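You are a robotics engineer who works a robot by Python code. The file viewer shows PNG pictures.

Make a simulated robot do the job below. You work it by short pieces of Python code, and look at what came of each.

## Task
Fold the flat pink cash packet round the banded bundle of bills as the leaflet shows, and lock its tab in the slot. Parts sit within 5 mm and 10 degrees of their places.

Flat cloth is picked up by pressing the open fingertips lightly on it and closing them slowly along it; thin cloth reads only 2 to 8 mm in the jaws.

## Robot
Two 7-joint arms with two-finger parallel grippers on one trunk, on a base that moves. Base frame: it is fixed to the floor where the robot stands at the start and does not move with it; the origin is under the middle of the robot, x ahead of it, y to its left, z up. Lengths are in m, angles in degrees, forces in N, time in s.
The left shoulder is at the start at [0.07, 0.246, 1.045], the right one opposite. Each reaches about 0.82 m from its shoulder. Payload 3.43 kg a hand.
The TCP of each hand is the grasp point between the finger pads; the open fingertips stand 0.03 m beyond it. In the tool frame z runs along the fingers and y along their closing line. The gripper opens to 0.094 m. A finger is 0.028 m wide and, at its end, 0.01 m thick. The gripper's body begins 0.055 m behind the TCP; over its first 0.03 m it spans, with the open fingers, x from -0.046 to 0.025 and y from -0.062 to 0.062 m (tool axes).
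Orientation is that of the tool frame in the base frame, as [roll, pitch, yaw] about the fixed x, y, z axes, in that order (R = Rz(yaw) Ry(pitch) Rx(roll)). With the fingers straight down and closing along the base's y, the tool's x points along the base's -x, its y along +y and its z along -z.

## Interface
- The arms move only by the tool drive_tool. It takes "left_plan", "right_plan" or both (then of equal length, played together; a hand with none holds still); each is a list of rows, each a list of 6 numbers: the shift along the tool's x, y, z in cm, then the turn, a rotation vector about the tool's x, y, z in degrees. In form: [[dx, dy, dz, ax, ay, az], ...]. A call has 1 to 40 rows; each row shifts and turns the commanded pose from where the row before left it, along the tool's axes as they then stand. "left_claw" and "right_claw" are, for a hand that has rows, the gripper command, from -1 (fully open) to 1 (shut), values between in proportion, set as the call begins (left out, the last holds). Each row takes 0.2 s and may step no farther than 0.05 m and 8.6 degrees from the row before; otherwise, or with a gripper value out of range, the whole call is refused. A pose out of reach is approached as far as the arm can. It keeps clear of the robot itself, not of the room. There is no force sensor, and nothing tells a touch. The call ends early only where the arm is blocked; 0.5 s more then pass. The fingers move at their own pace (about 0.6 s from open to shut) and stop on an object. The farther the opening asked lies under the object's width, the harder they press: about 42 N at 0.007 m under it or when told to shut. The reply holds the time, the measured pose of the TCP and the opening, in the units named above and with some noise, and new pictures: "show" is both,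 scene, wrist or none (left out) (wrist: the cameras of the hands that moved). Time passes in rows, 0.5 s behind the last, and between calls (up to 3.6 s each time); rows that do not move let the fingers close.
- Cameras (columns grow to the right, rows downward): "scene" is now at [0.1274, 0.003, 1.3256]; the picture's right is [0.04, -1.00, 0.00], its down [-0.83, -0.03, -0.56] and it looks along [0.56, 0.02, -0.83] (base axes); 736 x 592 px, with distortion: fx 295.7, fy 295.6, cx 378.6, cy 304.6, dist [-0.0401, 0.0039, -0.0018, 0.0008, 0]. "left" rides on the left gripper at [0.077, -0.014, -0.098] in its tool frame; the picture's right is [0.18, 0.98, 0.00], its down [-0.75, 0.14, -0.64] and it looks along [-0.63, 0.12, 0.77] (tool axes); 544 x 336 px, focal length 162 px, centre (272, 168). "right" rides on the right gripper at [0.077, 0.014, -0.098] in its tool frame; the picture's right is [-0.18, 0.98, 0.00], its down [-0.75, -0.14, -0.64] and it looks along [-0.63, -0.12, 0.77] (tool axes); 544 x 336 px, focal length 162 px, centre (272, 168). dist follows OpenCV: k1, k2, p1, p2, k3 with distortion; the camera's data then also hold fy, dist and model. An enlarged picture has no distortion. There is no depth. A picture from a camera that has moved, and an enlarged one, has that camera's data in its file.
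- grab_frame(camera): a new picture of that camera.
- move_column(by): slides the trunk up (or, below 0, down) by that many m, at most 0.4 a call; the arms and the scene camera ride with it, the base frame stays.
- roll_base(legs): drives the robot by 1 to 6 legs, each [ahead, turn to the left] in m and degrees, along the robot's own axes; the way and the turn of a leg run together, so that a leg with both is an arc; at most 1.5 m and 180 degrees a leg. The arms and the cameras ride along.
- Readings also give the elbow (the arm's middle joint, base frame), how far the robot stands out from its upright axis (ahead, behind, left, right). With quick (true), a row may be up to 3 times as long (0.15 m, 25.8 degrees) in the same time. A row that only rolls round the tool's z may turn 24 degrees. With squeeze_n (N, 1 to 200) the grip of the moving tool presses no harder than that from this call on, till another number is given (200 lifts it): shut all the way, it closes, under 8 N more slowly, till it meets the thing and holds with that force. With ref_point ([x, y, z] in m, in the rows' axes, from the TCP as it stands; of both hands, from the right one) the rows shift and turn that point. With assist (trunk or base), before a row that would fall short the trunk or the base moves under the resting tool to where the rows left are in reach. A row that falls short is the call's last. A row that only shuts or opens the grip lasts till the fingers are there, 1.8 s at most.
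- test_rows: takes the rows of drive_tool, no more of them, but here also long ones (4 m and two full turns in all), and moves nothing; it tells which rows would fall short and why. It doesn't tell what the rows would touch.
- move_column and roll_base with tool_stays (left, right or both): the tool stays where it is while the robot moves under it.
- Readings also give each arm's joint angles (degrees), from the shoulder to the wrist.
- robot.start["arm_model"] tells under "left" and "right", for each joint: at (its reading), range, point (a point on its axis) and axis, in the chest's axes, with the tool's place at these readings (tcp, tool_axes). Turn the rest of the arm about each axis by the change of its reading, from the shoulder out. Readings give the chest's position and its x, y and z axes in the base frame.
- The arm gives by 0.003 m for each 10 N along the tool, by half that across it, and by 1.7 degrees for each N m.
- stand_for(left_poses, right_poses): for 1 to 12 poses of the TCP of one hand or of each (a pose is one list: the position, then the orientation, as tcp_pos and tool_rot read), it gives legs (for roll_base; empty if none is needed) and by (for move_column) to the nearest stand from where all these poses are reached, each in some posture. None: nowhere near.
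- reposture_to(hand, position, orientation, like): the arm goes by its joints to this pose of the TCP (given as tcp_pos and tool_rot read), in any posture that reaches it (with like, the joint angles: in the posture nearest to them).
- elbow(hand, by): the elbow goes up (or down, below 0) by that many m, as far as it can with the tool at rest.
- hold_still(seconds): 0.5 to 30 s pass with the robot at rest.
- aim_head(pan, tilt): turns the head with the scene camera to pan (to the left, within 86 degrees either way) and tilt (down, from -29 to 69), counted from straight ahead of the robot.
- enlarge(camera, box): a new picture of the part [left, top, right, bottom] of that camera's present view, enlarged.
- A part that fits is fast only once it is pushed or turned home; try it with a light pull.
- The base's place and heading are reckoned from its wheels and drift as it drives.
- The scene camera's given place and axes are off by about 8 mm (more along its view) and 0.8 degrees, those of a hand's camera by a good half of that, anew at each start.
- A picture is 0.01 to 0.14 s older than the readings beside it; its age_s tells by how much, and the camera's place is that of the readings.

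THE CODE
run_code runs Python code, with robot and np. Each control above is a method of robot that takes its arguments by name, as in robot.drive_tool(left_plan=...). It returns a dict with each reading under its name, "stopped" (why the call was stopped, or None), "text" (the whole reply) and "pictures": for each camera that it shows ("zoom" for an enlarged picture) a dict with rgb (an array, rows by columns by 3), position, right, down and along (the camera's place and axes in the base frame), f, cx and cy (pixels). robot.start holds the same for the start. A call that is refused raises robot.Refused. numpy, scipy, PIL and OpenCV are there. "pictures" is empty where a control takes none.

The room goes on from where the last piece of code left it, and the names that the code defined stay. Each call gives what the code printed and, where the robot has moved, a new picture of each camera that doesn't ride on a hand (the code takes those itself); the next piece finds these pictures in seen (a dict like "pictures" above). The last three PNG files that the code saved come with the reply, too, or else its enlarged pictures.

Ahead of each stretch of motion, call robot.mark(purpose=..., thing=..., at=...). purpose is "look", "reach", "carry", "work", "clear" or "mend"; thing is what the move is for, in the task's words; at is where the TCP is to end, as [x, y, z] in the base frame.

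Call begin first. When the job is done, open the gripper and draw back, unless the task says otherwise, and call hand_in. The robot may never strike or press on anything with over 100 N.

Request:
begin()

```text
The code runs in /workdir/runs/start0.
time: 0.0
left_tcp_pos: [0.5702, 0.2173, 1.0086]
left_tool_rot: [179.9, 0.0, 180.0]
left_width: 0.094
left_joint angles: [148.8, 1.9, 6.8, 77.9, 19.1, -84.7, 31.1]
left_elbow: [0.2463, 0.2516, 1.2759]
right_tcp_pos: [0.3855, -0.1769, 0.9979]
right_tool_rot: [-180.0, 0.1, -179.9]
right_width: 0.094
right_joint angles: [169.6, 31.1, 29.6, 122.9, -12.2, -80.1, 66.1]
right_elbow: [0.1406, -0.3829, 1.294]
trunk travel left (down, up): [-0.625, 0.215]
robot x, y, heading: [0.0016, 0.0031, -0.1]
stands out: [0.627, 0.272, 0.309, 0.458]
chest position: [0.0006, -0.0, 1.0458]
chest axes: [[1.0, 0.0, -0.0001], [0.0, 1.0, 0.0], [0.0001, 0.0, 1.0]]
head pan, tilt: [2.3, 55.7]
at 0 s; pictures: scene
```

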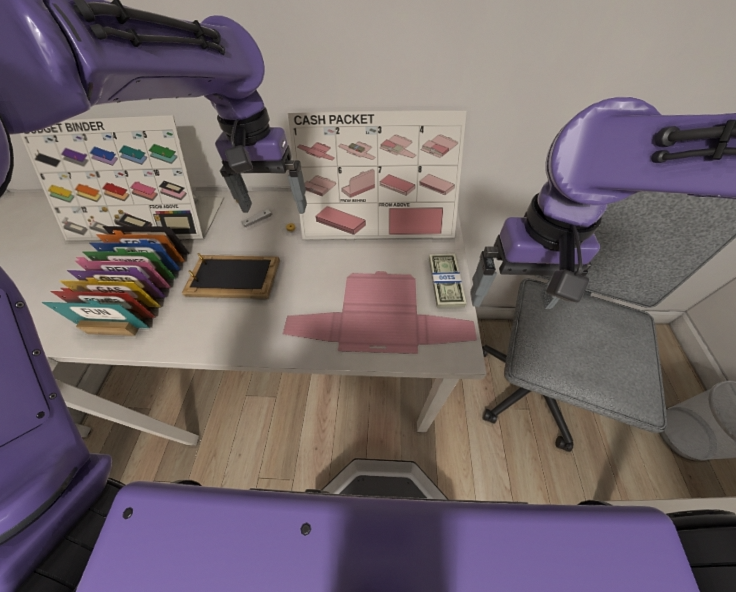

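```python
from PIL import Image
import json
print({k:(v if k!='pictures' else list(v)) for k,v in robot.start.items()})
def save(p,name):
    Image.fromarray(np.array(p['rgb']).astype(np.uint8)).save(name)
r=robot.enlarge(camera='scene',box=[285,105,475,245]); save(r['pictures']['zoom'],'a.png'); print(r['text'])
r=robot.enlarge(camera='scene',box=[275,235,495,375]); save(r['pictures']['zoom'],'b.png'); print({k:v for k,v in r['pictures']['zoom'].items() if k!='rgb'})
```

```text
{'stopped': None, 'text': 'time: 0.0\nleft_tcp_pos: [0.5702, 0.2173, 1.0086]\nleft_tool_rot: [179.9, 0.0, 180.0]\nleft_width: 0.094\nleft_joint angles: [148.8, 1.9, 6.8, 77.9, 19.1, -84.7, 31.1]\nleft_elbow: [0.2463, 0.2516, 1.2759]\nright_tcp_pos: [0.3855, -0.1769, 0.9979]\nright_tool_rot: [-180.0, 0.1, -179.9]\nright_width: 0.094\nright_joint angles: [169.6, 31.1, 29.6, 122.9, -12.2, -80.1, 66.1]\nright_elbow: [0.1406, -0.3829, 1.294]\ntrunk travel left (down, up): [-0.625, 0.215]\nrobot x, y, heading: [0.0016, 0.0031, -0.1]\nstands out: [0.627, 0.272, 0.309, 0.458]\nchest position: [0.0006, -0.0, 1.0458]\nchest axes: [[1.0, 0.0, -0.0001], [0.0, 1.0, 0.0], [0.0001, 0.0, 1.0]]\nhead pan, tilt: [2.3, 55.7]', 'time': 0.0, 'left_tcp_pos': [0.5702, 0.2173, 1.0086], 'left_tool_rot': [179.9, 0.0, 180.0], 'left_width': 0.094, 'left_joint angles': [148.8, 1.9, 6.8, 77.9, 19.1, -84.7, 31.1], 'left_elbow': [0.2463, 0.2516, 1.2759], 'right_tcp_pos': [0.3855, -0.1769, 0.9979], 'right_tool_rot': [-180.0, 0.1, -179.9], 'right_width': 0.094, 'right_joint angles': [169.6, 31.1, 29.6, 122.9, -12.2, -80.1, 66.1], 'right_elbow': [0.1406, -0.3829, 1.294], 'trunk travel left (down, up)': [-0.625, 0.215], 'robot x, y, heading': [0.0016, 0.0031, -0.1], 'stands out': [0.627, 0.272, 0.309, 0.458], 'chest position': [0.0006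, -0.0, 1.0458], 'chest axes': [[1.0, 0.0, -0.0001], [0.0, 1.0, 0.0], [0.0001, 0.0, 1.0]], 'head pan, tilt': [2.3, 55.7], 'pictures': ['scene', 'right', 'left'], 'arm_model': {'left': {'at': [148.82, 1.9, 6.83, 77.89, 19.07, -84.65, 31.11], 'range': [[-66.0, 170.0], [-23.0, 147.0], [-147.0, 147.0], [2.0, 144.0], [-164.0, 164.0], [-164.0, 164.0], [-172.0, 172.0]], 'point': [[0.0699, 0.1771, 0.0001], [0.0699, 0.2463, 0.0001], [0.1148, 0.2492, 0.0743], [0.2449, 0.2524, 0.2325], [0.3553, 0.2424, 0.2263], [0.5694, 0.2176, 0.1535], [0.5694, 0.2176, 0.0985]], 'axis': [[0.0, -1.0, 0.0], [-0.8556, 0.0, 0.5176], [-0.5173, -0.0332, -0.8551], [0.0847, 0.9924, -0.0897], [-0.9411, 0.1092, 0.3199], [-0.4474, -0.7413, 0.5003], [-0.0001, 0.0002, 1.0]], 'slides': [False, False, False, False, False, False, False], 'tcp': [0.5694, 0.2175, -0.0365], 'tool_axes': [[-1.0, -0.0001, -0.0001], [-0.0001, 1.0, -0.0002], [0.0001, -0.0002, -1.0]]}, 'right': {'at': [169.6, 31.1, 29.64, 122.91, -12.22, -80.11, 66.14], 'range': [[-66.0, 170.0], [-23.0, 147.0], [-147.0, 147.0], [2.0, 144.0], [-164.0, 164.0], [-164.0, 164.0], [-172.0, 172.0]], 'point': [[0.0699, -0.177, 0.0001], [0.0699, -0.2463, 0.0001], [0.0833, -0.2911, 0.0732], [0.1413, -0.3833, 0.2467], [0.2316, -0.3212, 0.2287], [0.3846, -0.1765, 0.1427], [0.3846, -0.1765, 0.0877]], 'axis': [[0.0, -1.0, 0.0], [0.9836, 0.0, -0.1804], [0.1545, -0.5166, 0.8422], [-0.4055, 0.7442, 0.5308], [0.6724, 0.6362, -0.3783], [0.793, -0.3489, -0.4994], [0.001, -0.0001, -1.0]], 'slides': [False, False, False, False, False, False, False], 'tcp': [0.3848, -0.1765, -0.0473], 'tool_axes': [[-1.0, -0.0017, -0.001], [-0.0017, 1.0, -0.0001], [0.001, -0.0001, -1.0]]}}}
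3.80 times; it has an f, cx and cy of its own
{'position': array([0.1274, 0.003 , 1.3256]), 'right': array([ 0.0393, -0.9992,  0.    ]), 'down': array([-0.8255, -0.0325, -0.5635]), 'along': array([ 0.563 ,  0.0222, -0.8261]), 'f': 980.6, 'cx': 346.7, 'cy': 292.5, 'age_s': 0.024}
at 0 s; pictures: a.png, b.png
```

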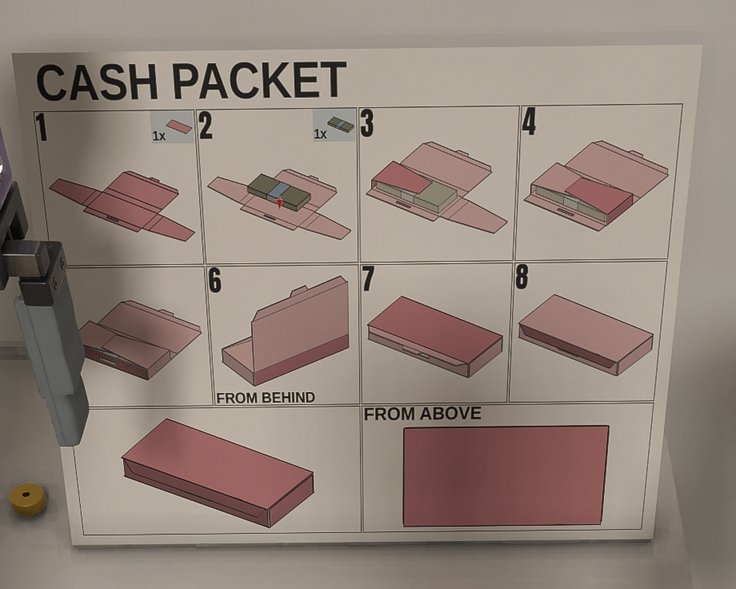

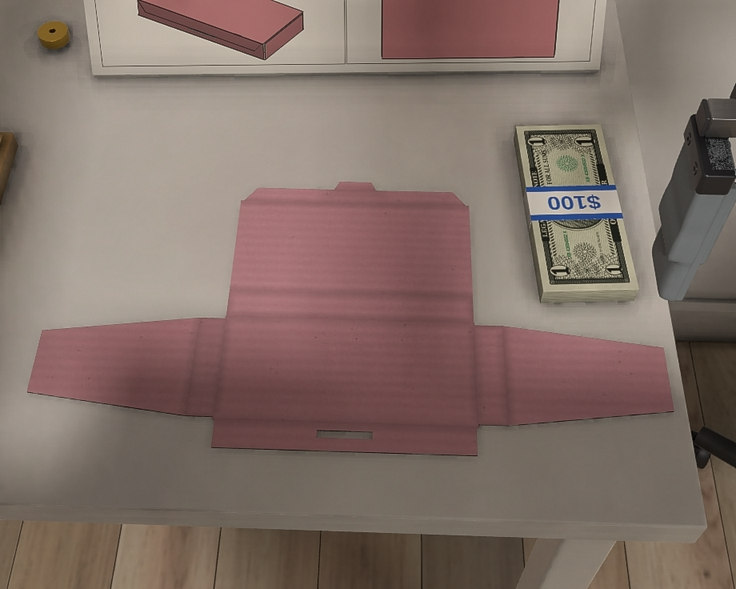

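```python
r=robot.enlarge(camera='scene',box=[290,125,380,170]); save(r['pictures']['zoom'],'a.png'); print(r['text'])
r=robot.enlarge(camera='scene',box=[375,122,465,170]); save(r['pictures']['zoom'],'b.png')
r=robot.enlarge(camera='scene',box=[295,165,380,207]); save(r['pictures']['zoom'],'c.png')
```

```text
8.04 times; it has an f, cx and cy of its own
at 0 s; pictures: a.png, b.png, c.png
```

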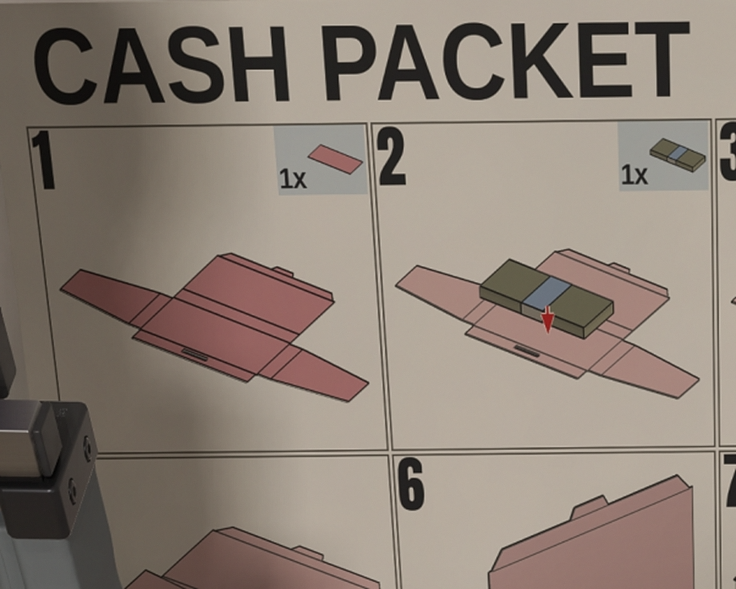

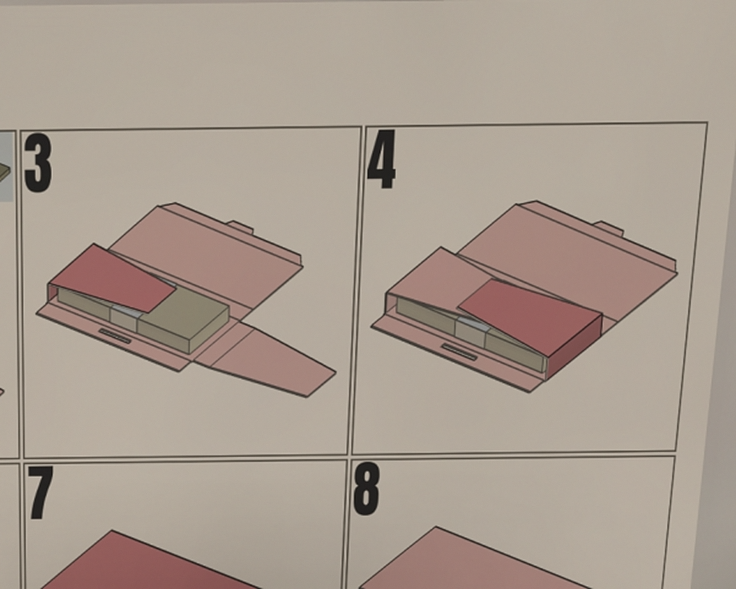

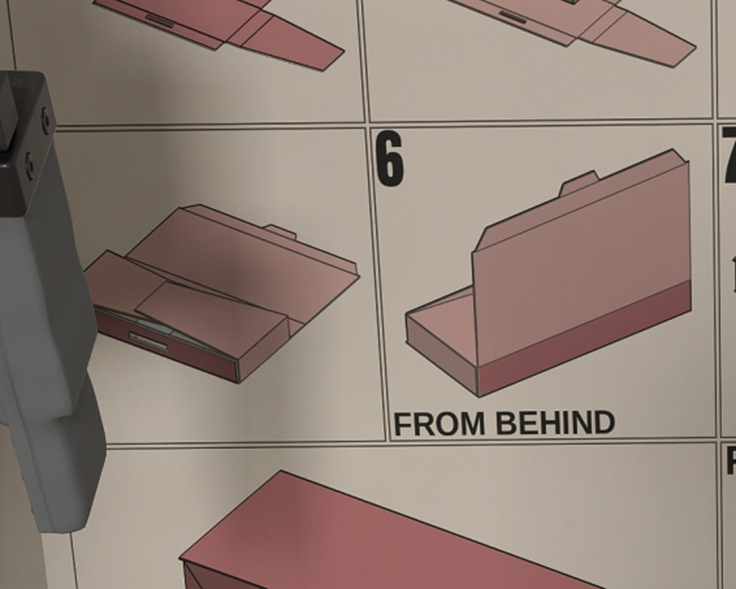

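```python
r=robot.enlarge(camera='scene',box=[375,163,462,207]); save(r['pictures']['zoom'],'a.png'); print(r['text'])
r=robot.enlarge(camera='scene',box=[305,198,380,240]); save(r['pictures']['zoom'],'b.png')
r=robot.enlarge(camera='scene',box=[330,262,430,362]); save(r['pictures']['zoom'],'c.png')
```

```text
8.38 times; it has an f, cx and cy of its own
at 0 s; pictures: a.png, b.png, c.png
```

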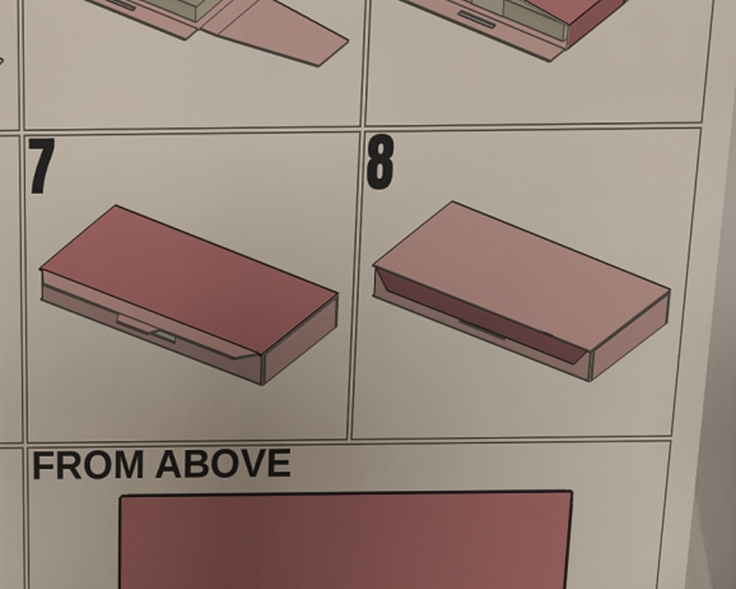

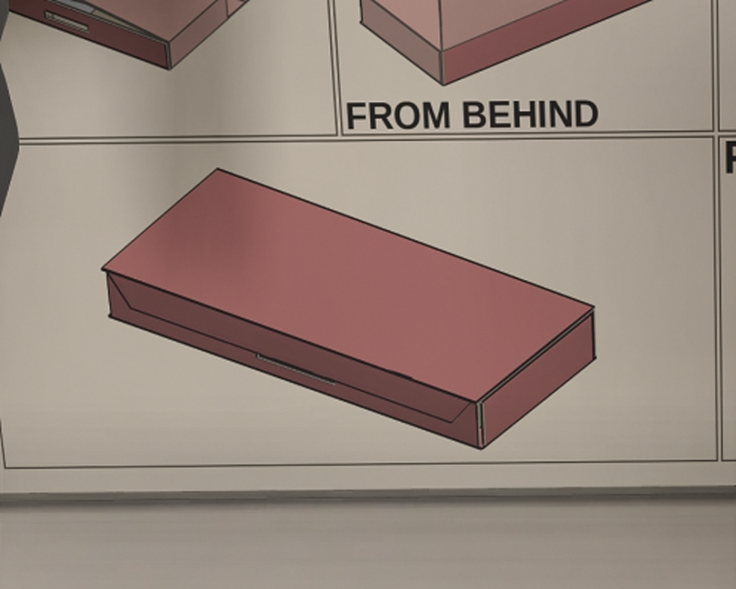

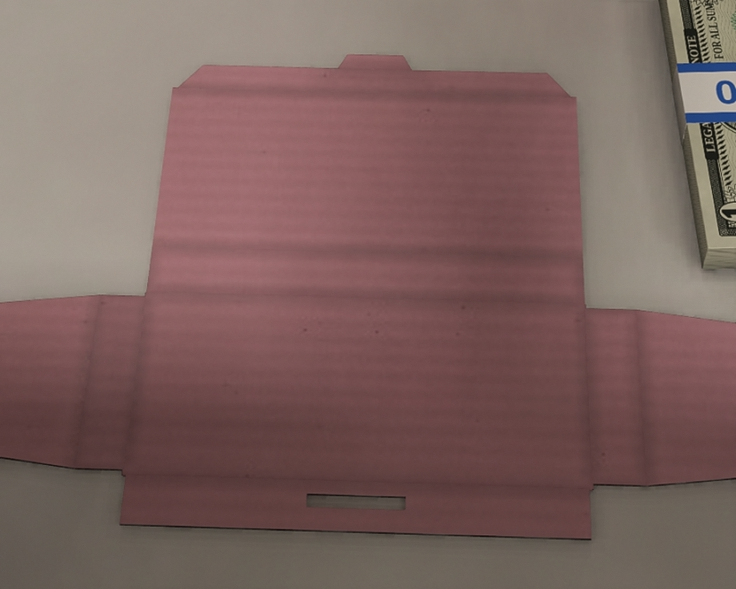

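```python
P0={}
for c in ['scene','left','right']:
    r=robot.grab_frame(camera=c); P0[c]=r['pictures'][c]; print(c,{k:v for k,v in P0[c].items() if k!='rgb'})
for c,n in [('left','a.png'),('right','b.png')]:
    im=Image.fromarray(P0[c]['rgb']); im.resize((im.width*2,im.height*2),Image.LANCZOS).save(n)
```

```text
scene {'position': array([0.1274, 0.003 , 1.3256]), 'right': array([ 0.0393, -0.9992,  0.    ]), 'down': array([-0.8255, -0.0325, -0.5635]), 'along': array([ 0.563 ,  0.0222, -0.8261]), 'f': 295.7, 'cx': 378.6, 'cy': 304.6, 'fy': 295.6, 'dist': array([-0.0401,  0.0039, -0.0018,  0.0008,  0.    ]), 'model': 'radial', 'age_s': 0.024}
left {'position': array([0.4931, 0.203 , 1.1053]), 'right': array([-1.844e-01,  9.829e-01,  6.000e-04]), 'down': array([0.7545, 0.1411, 0.641 ]), 'along': array([ 0.6299,  0.1186, -0.7675]), 'f': 162.5, 'cx': 272.0, 'cy': 168.0, 'age_s': 0.047}
right {'position': array([ 0.3091, -0.1623,  1.0955]), 'right': array([1.815e-01, 9.834e-01, 8.000e-04]), 'down': array([ 0.7533, -0.1397,  0.6426]), 'along': array([ 0.6321, -0.1161, -0.7662]), 'f': 162.5, 'cx': 272.0, 'cy': 168.0, 'age_s': 0.032}
at 0 s; pictures: a.png, b.png
```

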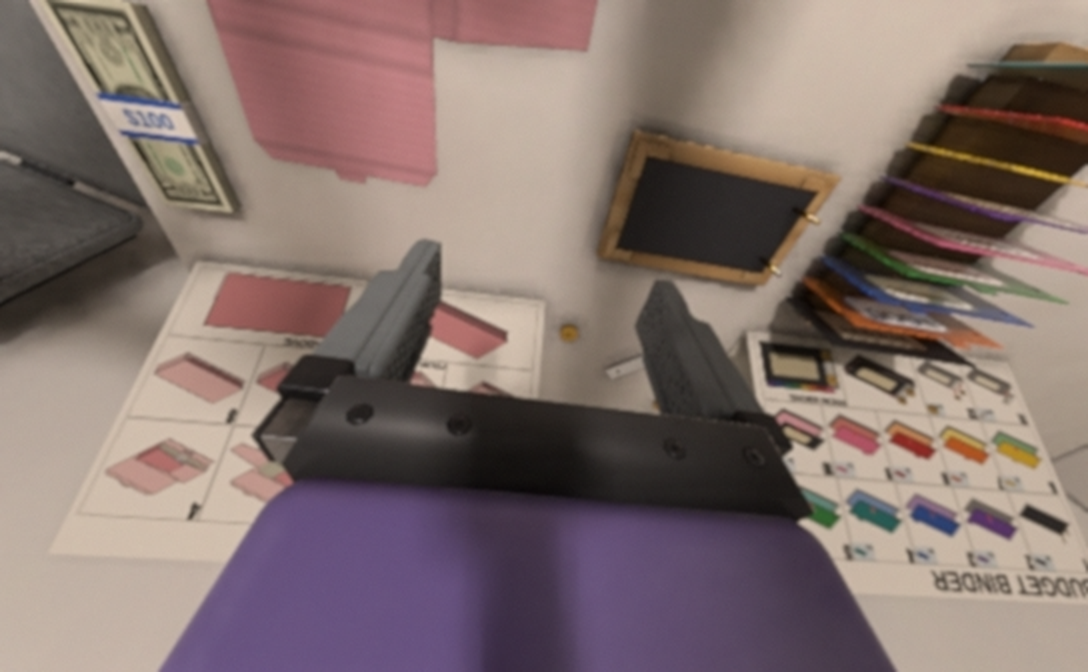

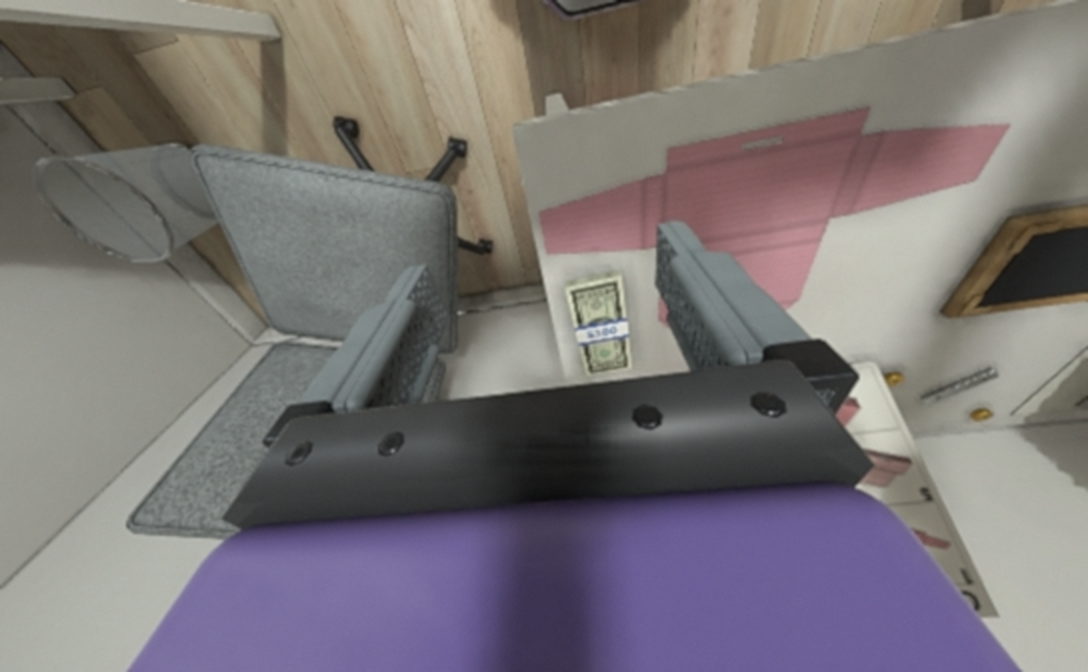

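```python
import cv2
def ray(p,u,v):
    if 'dist' in p and p['dist'] is not None and np.any(p['dist']):
        K=np.array([[p['f'],0,p['cx']],[0,p.get('fy',p['f']),p['cy']],[0,0,1]])
        x,y=cv2.undistortPoints(np.array([[[u,v]]],float),K,np.array(p['dist'],float))[0,0]
    else:
        x=(u-p['cx'])/p['f']; y=(v-p['cy'])/p.get('fy',p['f'])
    d=x*np.array(p['right'])+y*np.array(p['down'])+np.array(p['along'])
    return np.array(p['position']),d/np.linalg.norm(d)
def onz(p,u,v,z):
    o,d=ray(p,u,v); return o+d*(z-o[2])/d[2]
def proj(p,X):
    X=np.array(X,float)-p['position']
    x,y,z=X@p['right'],X@p['down'],X@p['along']
    x,y=x/z,y/z
    if 'dist' in p and p['dist'] is not None and np.any(p['dist']):
        k1,k2,p1,p2,k3=p['dist']; r2=x*x+y*y; f=1+k1*r2+k2*r2*r2+k3*r2**3
        x,y=x*f+2*p1*x*y+p2*(r2+2*x*x), y*f+p1*(r2+2*y*y)+2*p2*x*y
    return np.array([p['f']*x+p['cx'],p.get('fy',p['f'])*y+p['cy']])
def tri(rays):
    A=np.zeros((3,3));b=np.zeros(3)
    for o,d in rays:
        M=np.eye(3)-np.outer(d,d);A+=M;b+=M@o
    X=np.linalg.solve(A,b)
    return X,[np.linalg.norm((np.eye(3)-np.outer(d,d))@(X-o)) for o,d in rays]
def zoom(cam,box,name=None):
    r=robot.enlarge(camera=cam,box=[int(b) for b in box]); p=r['pictures']['zoom']
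    if name: save(p,name)
    return p
def info(p): return {k:(np.round(v,4).tolist() if isinstance(v,np.ndarray) else v) for k,v in p.items() if k!='rgb'}
ZR=zoom('right',[255,35,515,195],'a.png'); print(info(ZR),ZR['rgb'].shape)
ZL=zoom('left',[10,0,310,130],'b.png'); print(info(ZL))
ZS=zoom('scene',[275,235,495,375],'c.png'); print(info(ZS))
```

```text
{'position': [0.3091, -0.1623, 1.0955], 'right': [0.1815, 0.9834, 0.0008], 'down': [0.7533, -0.1397, 0.6426], 'along': [0.6321, -0.1161, -0.7662], 'f': 340.0, 'cx': 35.6, 'cy': 278.9, 'age_s': 0.032} (336, 544, 3)
{'position': [0.4931, 0.203, 1.1053], 'right': [-0.1844, 0.9829, 0.0006], 'down': [0.7545, 0.1411, 0.641], 'along': [0.6299, 0.1186, -0.7675], 'f': 294.6, 'cx': 475.1, 'cy': 304.6, 'age_s': 0.047}
{'position': [0.1274, 0.003, 1.3256], 'right': [0.0393, -0.9992, 0.0], 'down': [-0.8255, -0.0325, -0.5635], 'along': [0.563, 0.0222, -0.8261], 'f': 980.6, 'cx': 346.7, 'cy': 292.5, 'age_s': 0.024}
at 0 s; pictures: a.png, b.png, c.png
```

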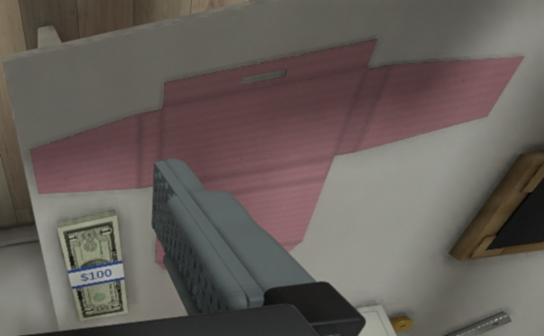

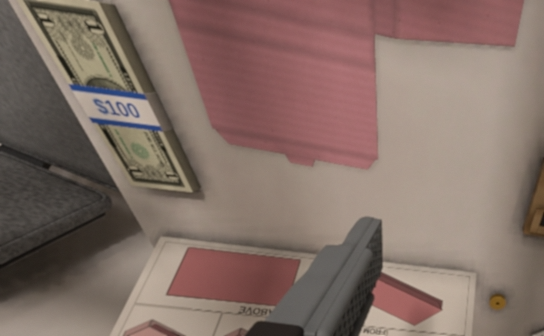

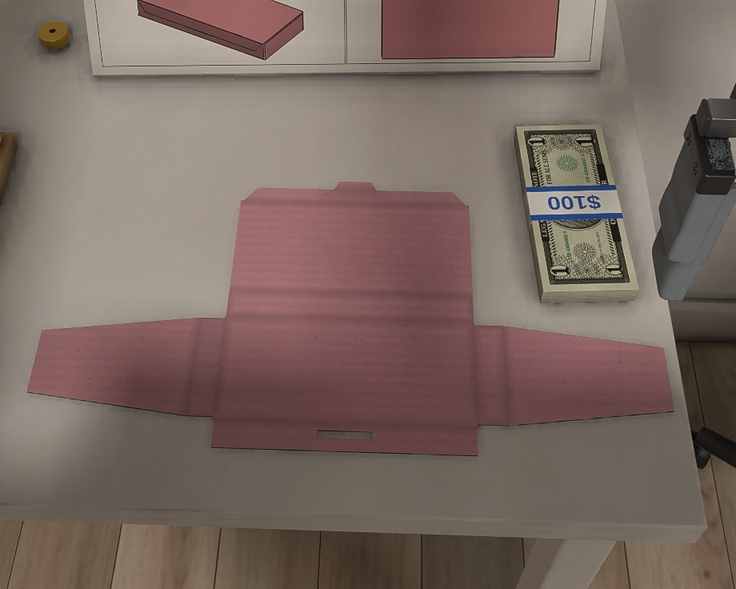

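```python
pts={'Lnear':[(ZS,27,392),(ZR,524,56)],'Lfar':[(ZS,42,330),(ZR,488,116),(ZL,515,46)],
'Rnear':[(ZS,673,412),(ZR,30,149)],'Rfar':[(ZS,664,348),(ZR,38,193)],
'FL':[(ZS,212,447),(ZR,376,39)],'FR':[(ZS,477,455),(ZR,164,83)],
'inL':[(ZS,226,319),(ZR,335,155),(ZL,375,35)],'lidL':[(ZS,241,201),(ZL,378,159)],'lipL':[(ZS,257,188),(ZL,369,168)],
'tabL':[(ZS,341,182),(ZL,313,166)],'tabR':[(ZS,372,183),(ZL,291,163)],
'tablecorner':[(ZS,705,528),(ZR,4,62)],
'bundle far left top':[(ZS,516,125),(ZL,191,191)],'bundle far right top':[(ZS,603,125),(ZL,135,185)],
'bundle near right top':[(ZS,638,290),(ZR,58,227)],'bundle near left top':[(ZS,541,292),(ZR,115,220)]}
for k,v in pts.items():
    X,e=tri([ray(*a) for a in v]); print(k,X.round(4),np.round(e,4))
print(tri([ray(ZR,488,116),ray(ZL,515,46)]),tri([ray(ZR,335,155),ray(ZL,375,35)]))
```

```text
Lnear [0.4196 0.2194 0.7701] [0.0011 0.0011]
Lfar [0.4755 0.2329 0.7554] [0.0068 0.0053 0.0045]
Rnear [ 0.4133 -0.1862  0.7871] [0.0002 0.0002]
Rfar [ 0.4555 -0.186   0.7914] [0.0012 0.0012]
FL [0.3854 0.0961 0.7708] [0.0012 0.0012]
FR [ 0.3853 -0.0669  0.7743] [0.0009 0.0009]
inL [0.4913 0.1091 0.751 ] [0.0078 0.0059 0.0044]
lidL [0.6031 0.1067 0.7416] [0.005 0.005]
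lipL [0.6153 0.0958 0.7421] [0.0056 0.0056]
tabL [0.6266 0.0307 0.7385] [0.0055 0.0055]
tabR [0.6279 0.006  0.7373] [0.005 0.005]
tablecorner [ 0.3443 -0.1954  0.7785] [0.0016 0.0016]
bundle far left top [ 0.6765 -0.1073  0.755 ] [0.0053 0.0053]
bundle far right top [ 0.6863 -0.1785  0.7464] [0.0062 0.0062]
bundle near right top [ 0.4923 -0.1721  0.8003] [0.0022 0.0022]
bundle near left top [ 0.5041 -0.1129  0.781 ] [0. 0.]
(array([0.47526898, 0.23816066, 0.75297154]), [np.float64(0.002922622794909785), np.float64(0.0029226227949098495)]) (array([0.49100947, 0.11386111, 0.74947156]), [np.float64(0.0029545341273693585), np.float64(0.0029545341273692588)])
at 0 s; pictures: none, as the robot has not moved
```

```python
S1=zoom('scene',[275,290,365,362],'a.png')
S2=zoom('scene',[405,290,495,378],'b.png')
S3=zoom('scene',[335,300,425,372],'c.png')
print(info(S1),info(S2),info(S3))
```

```text
{'position': [0.1274, 0.003, 1.3256], 'right': [0.0393, -0.9992, 0.0], 'down': [-0.8255, -0.0325, -0.5635], 'along': [0.563, 0.0222, -0.8261], 'f': 2396.5, 'cx': 846.0, 'cy': 118.5, 'age_s': 0.024} {'position': [0.1274, 0.003, 1.3256], 'right': [0.0393, -0.9992, 0.0], 'down': [-0.8255, -0.0325, -0.5635], 'along': [0.563, 0.0222, -0.8261], 'f': 1960.5, 'cx': -108.7, 'cy': 96.6, 'age_s': 0.024} {'position': [0.1274, 0.003, 1.3256], 'right': [0.0393, -0.9992, 0.0], 'down': [-0.8255, -0.0325, -0.5635], 'along': [0.563, 0.0222, -0.8261], 'f': 2407.9, 'cx': 356.4, 'cy': 37.0, 'age_s': 0.024}
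at 0 s; pictures: a.png, b.png, c.png
```

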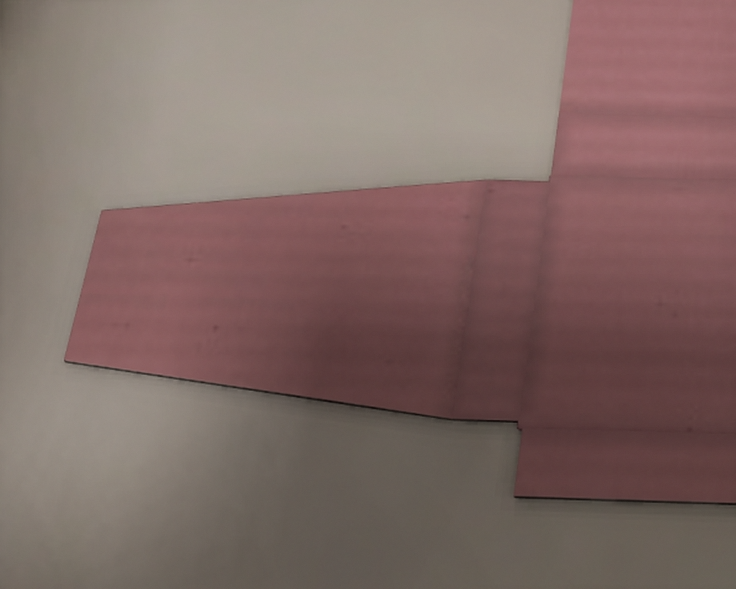

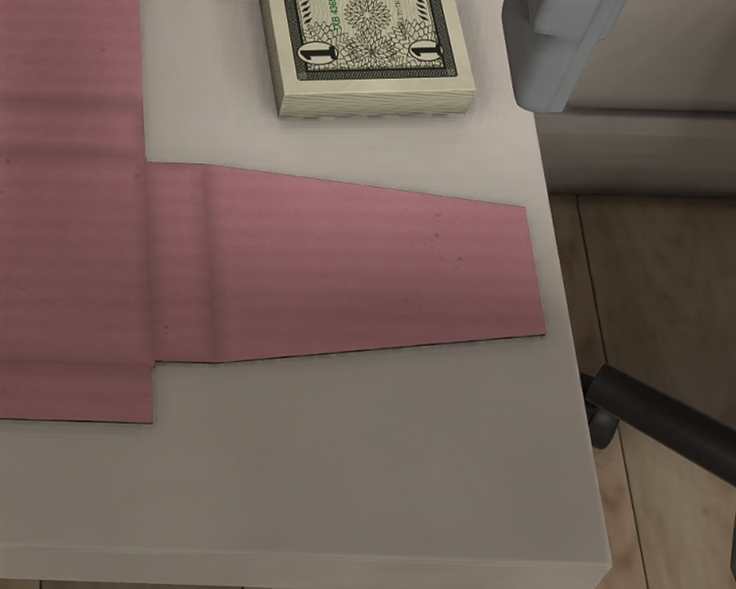

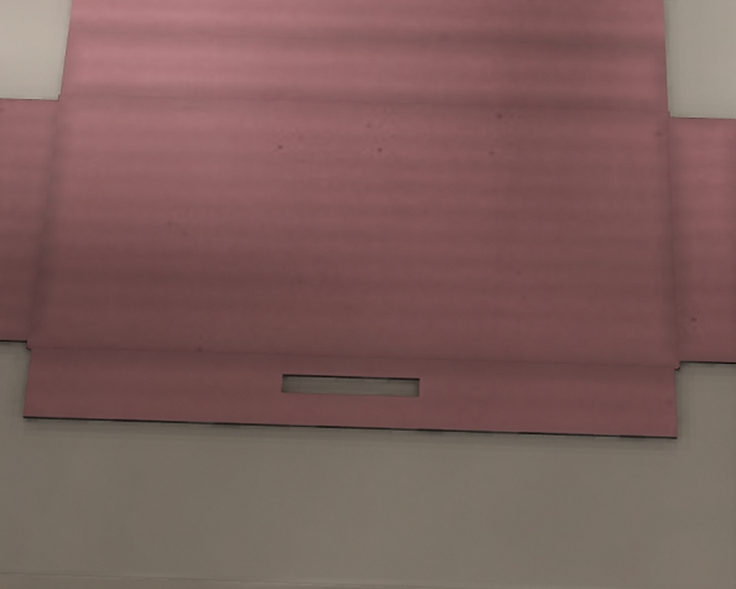

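```python
G1=zoom('scene',[210,140,320,228],'a.png')
G2=zoom('scene',[460,220,600,330],'b.png')
G3=zoom('right',[300,90,420,200],'c.png')
print(info(G1),info(G2),info(G3))
```

```text
{'position': [0.1274, 0.003, 1.3256], 'right': [0.0393, -0.9992, 0.0], 'down': [-0.8255, -0.0325, -0.5635], 'along': [0.563, 0.0222, -0.8261], 'f': 1903.8, 'cx': 1113.7, 'cy': 1083.6, 'age_s': 0.024} {'position': [0.1274, 0.003, 1.3256], 'right': [0.0393, -0.9992, 0.0], 'down': [-0.8255, -0.0325, -0.5635], 'along': [0.563, 0.0222, -0.8261], 'f': 1503.0, 'cx': -414.9, 'cy': 446.8, 'age_s': 0.024} {'position': [0.3091, -0.1623, 1.0955], 'right': [0.1815, 0.9834, 0.0008], 'down': [0.7533, -0.1397, 0.6426], 'along': [0.6321, -0.1161, -0.7662], 'f': 496.3, 'cx': 3.2, 'cy': 238.3, 'age_s': 0.032}
at 0 s; pictures: a.png, b.png, c.png
```

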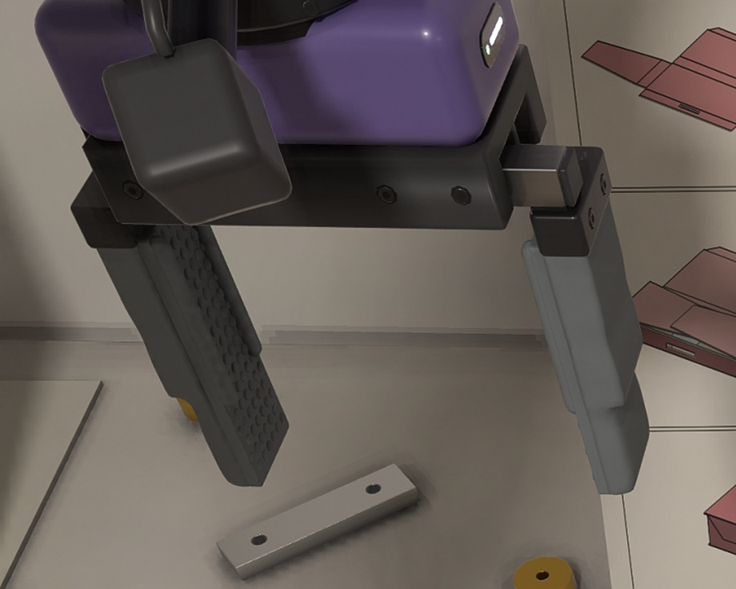

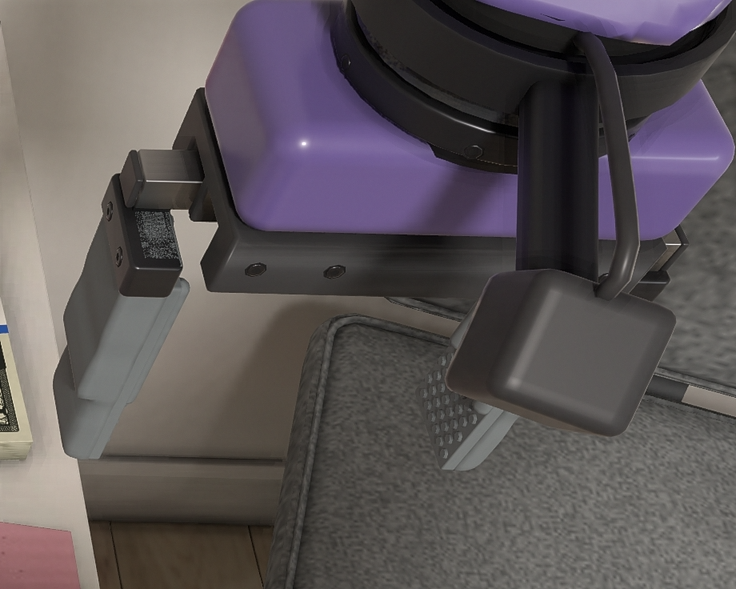

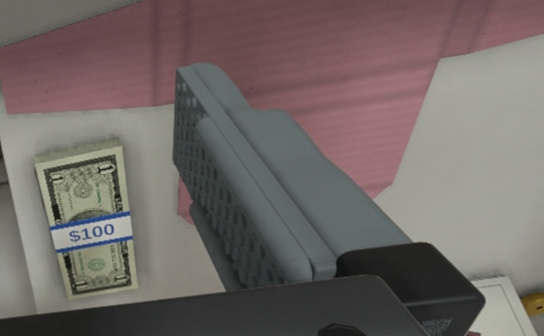

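```python
from scipy.spatial.transform import Rotation as Rot
from PIL import ImageDraw
def Rrpy(r): return Rot.from_euler('xyz',r,degrees=True).as_matrix()
ST=robot.start
def fingerlines(pos,R,w):
    L=[]
    for s in (1,-1):
        c=[np.array([x,s*(w/2+t),0.03]) for x,t in [(-.014,0),(.014,0),(.014,.01),(-.014,.01)]]
        for i in range(4): L.append((pos+R@c[i],pos+R@c[(i+1)%4]))
        for i in range(2): L.append((pos+R@c[i],pos+R@(c[i]-[0,0,.03])))
    return L
def overlay(p,lines,name,scale=1,col=(255,255,0),pts=()):
    im=Image.fromarray(np.array(p['rgb']).astype(np.uint8))
    if scale!=1: im=im.resize((int(im.width*scale),int(im.height*scale)),Image.LANCZOS)
    d=ImageDraw.Draw(im)
    for a,b in lines:
        A=(proj(p,a)+.5)*scale-.5;B=(proj(p,b)+.5)*scale-.5; d.line([tuple(A),tuple(B)],fill=col,width=1)
    for X in pts:
        A=(proj(p,X)+.5)*scale-.5; d.ellipse([A[0]-2,A[1]-2,A[0]+2,A[1]+2],outline=(0,255,255))
    im.save(name)
FL=fingerlines(np.array(ST['left_tcp_pos']),Rrpy(ST['left_tool_rot']),.094)
FR=fingerlines(np.array(ST['right_tcp_pos']),Rrpy(ST['right_tool_rot']),.094)
overlay(G1,FL,'a.png',1.5);overlay(G2,FR,'b.png',1.5)
G4=zoom('right',[180,90,380,210]); overlay(G4,FR,'c.png',2)
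print(info(G4))
```

```text
{'position': [0.3091, -0.1623, 1.0955], 'right': [0.1815, 0.9834, 0.0008], 'down': [0.7533, -0.1397, 0.6426], 'along': [0.6321, -0.1161, -0.7662], 'f': 441.9, 'cx': 250.2, 'cy': 217.0, 'age_s': 0.032}
at 0 s; pictures: a.png, b.png, c.png
```

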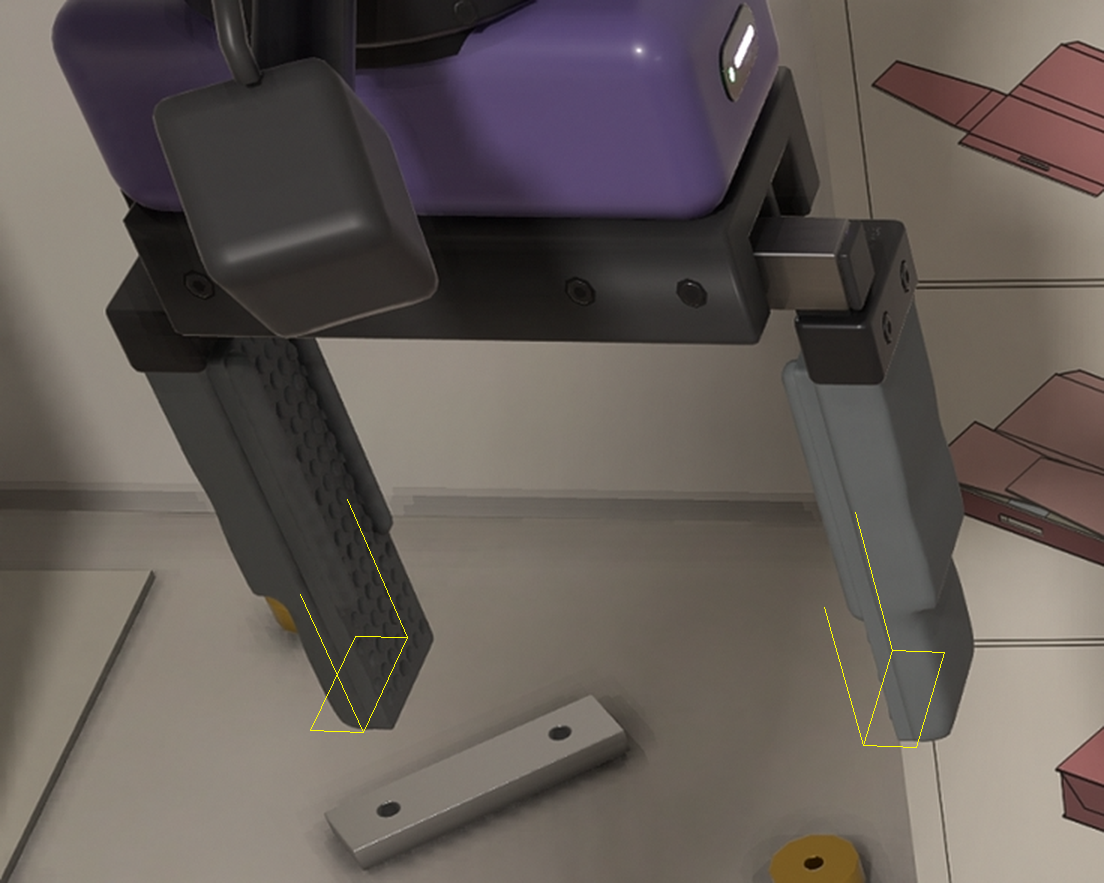

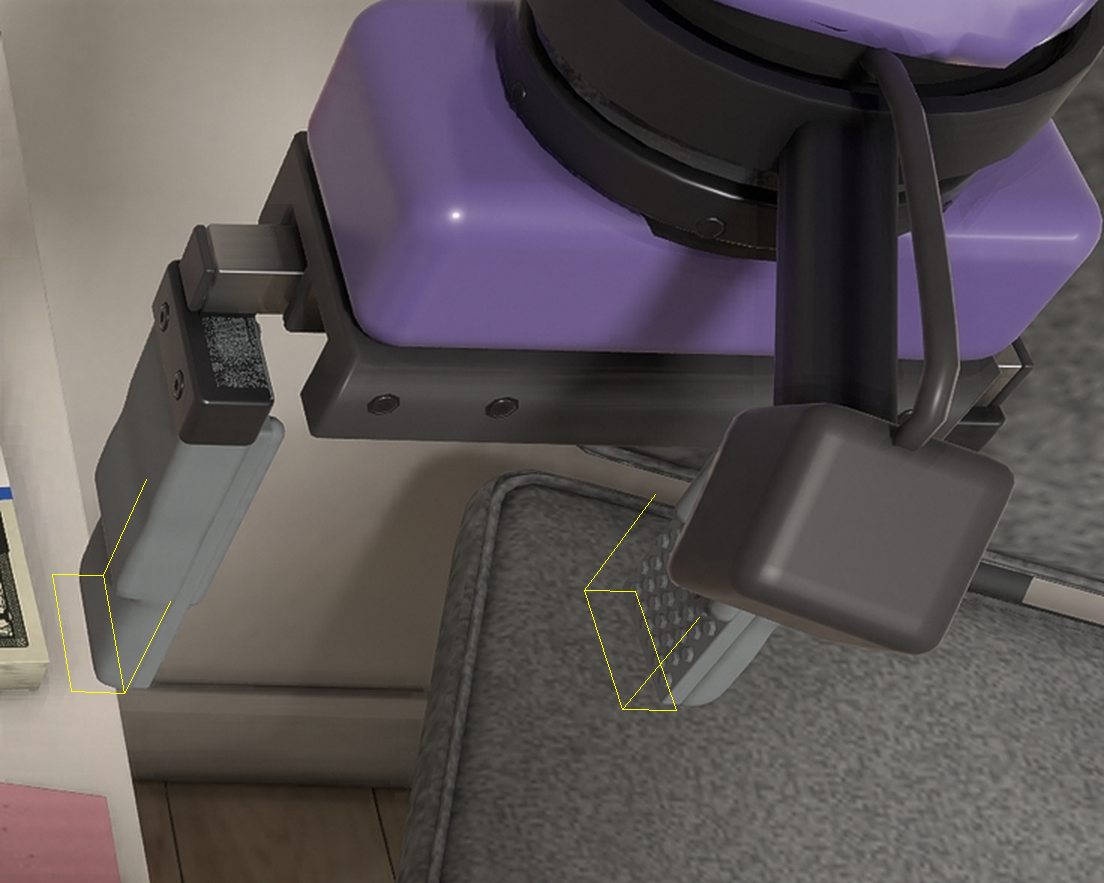

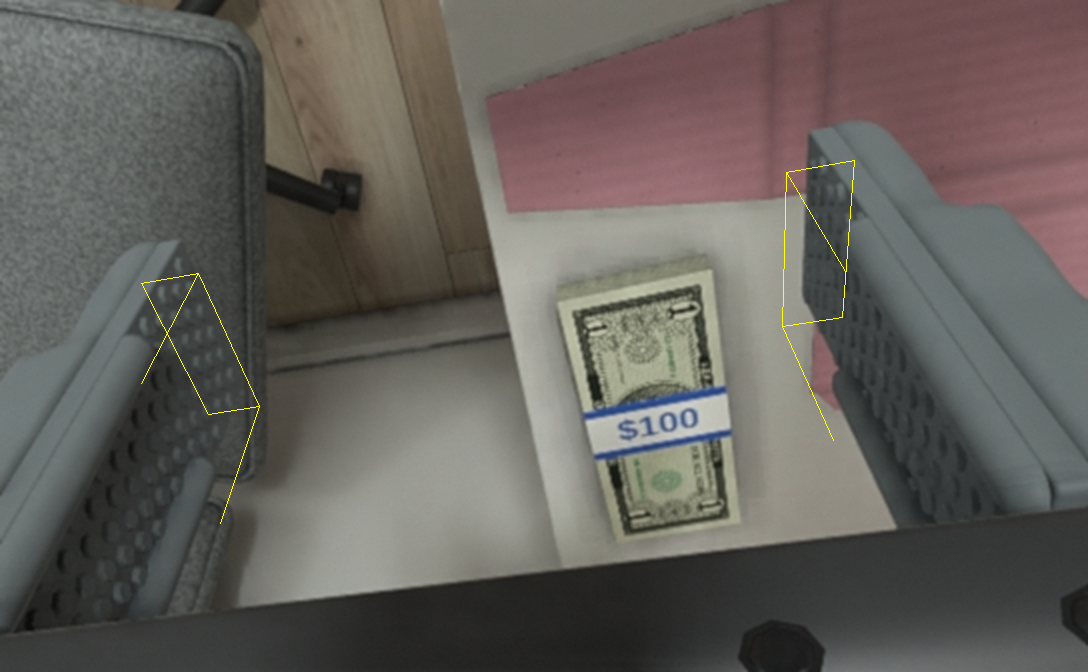

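```python
def up(p,name,s=2):
    im=Image.fromarray(np.array(p['rgb']).astype(np.uint8)); im.resize((int(im.width*s),int(im.height*s)),Image.LANCZOS).save(name)
G5=zoom('left',[180,90,380,210]); overlay(G5,FL,'a.png',2)
L2=zoom('left',[100,0,310,110]); up(L2,'b.png')
R2=zoom('right',[360,40,520,140]); up(R2,'c.png')
```

```text
at 0 s; pictures: a.png, b.png, c.png
```

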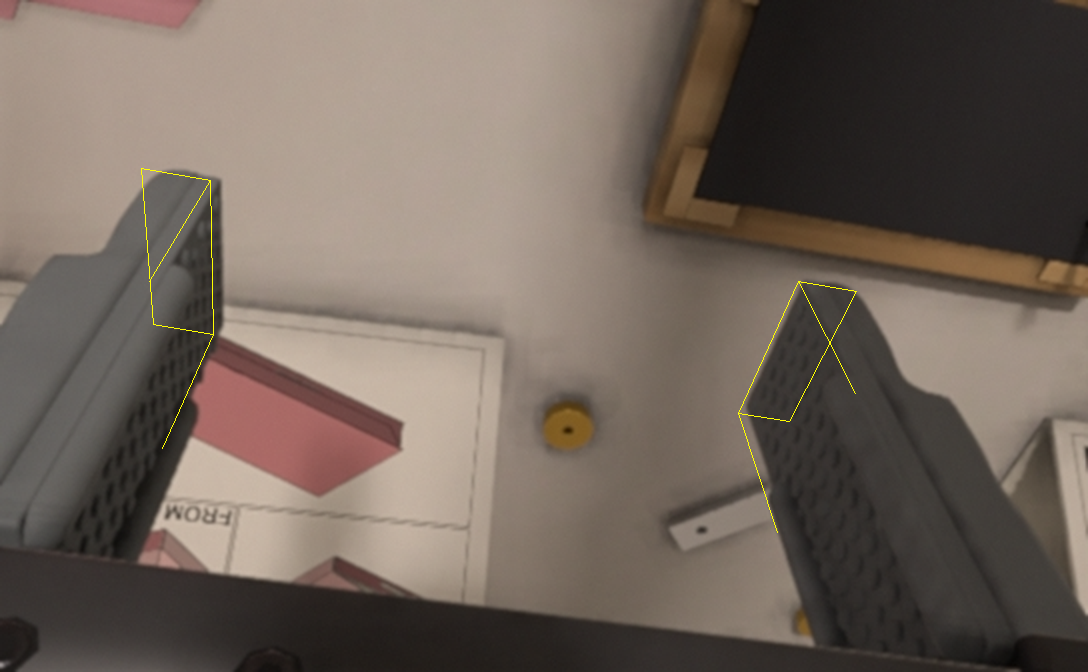

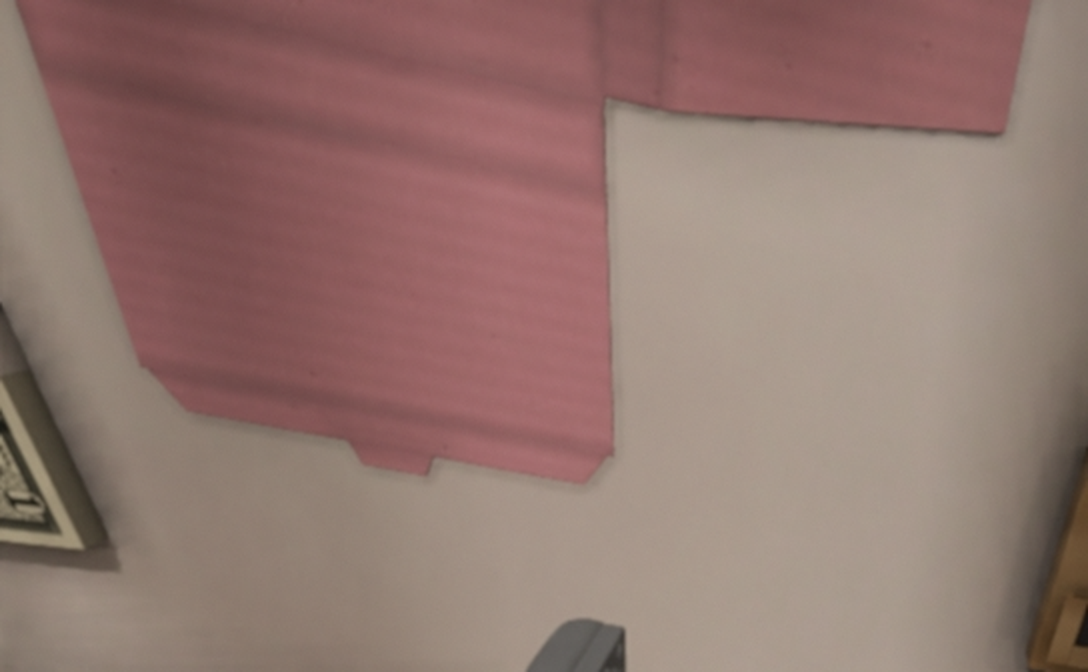

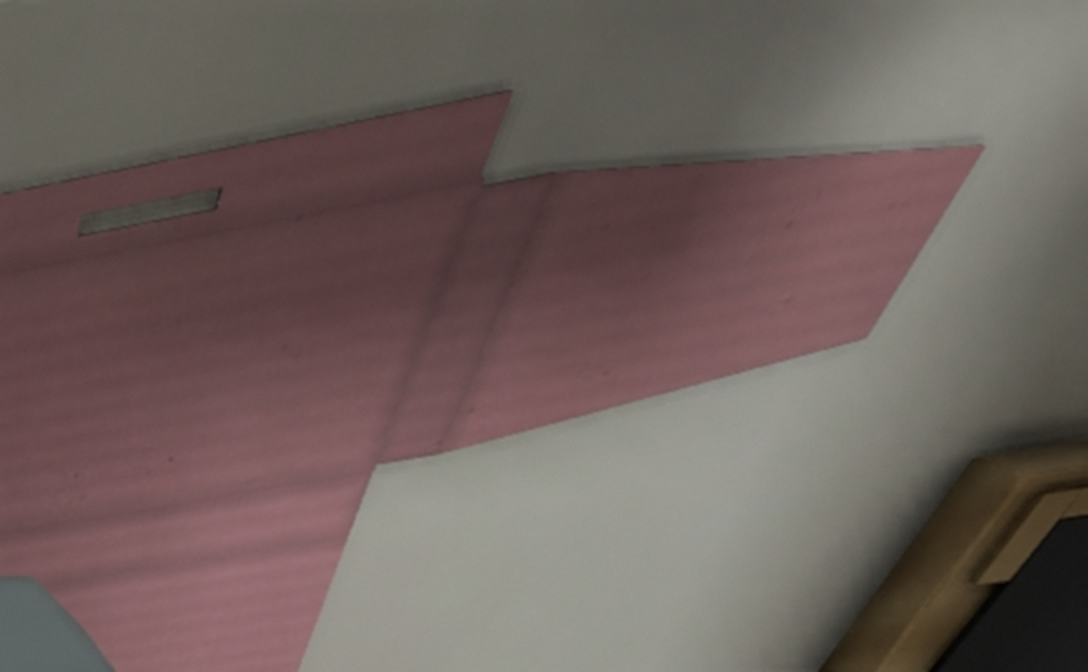

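```python
S4=zoom('scene',[405,245,490,313],'a.png')
S5=zoom('scene',[335,262,425,334],'b.png')
L3=zoom('left',[10,0,170,112]); up(L3,'c.png')
```

```text
at 0 s; pictures: a.png, b.png, c.png
```

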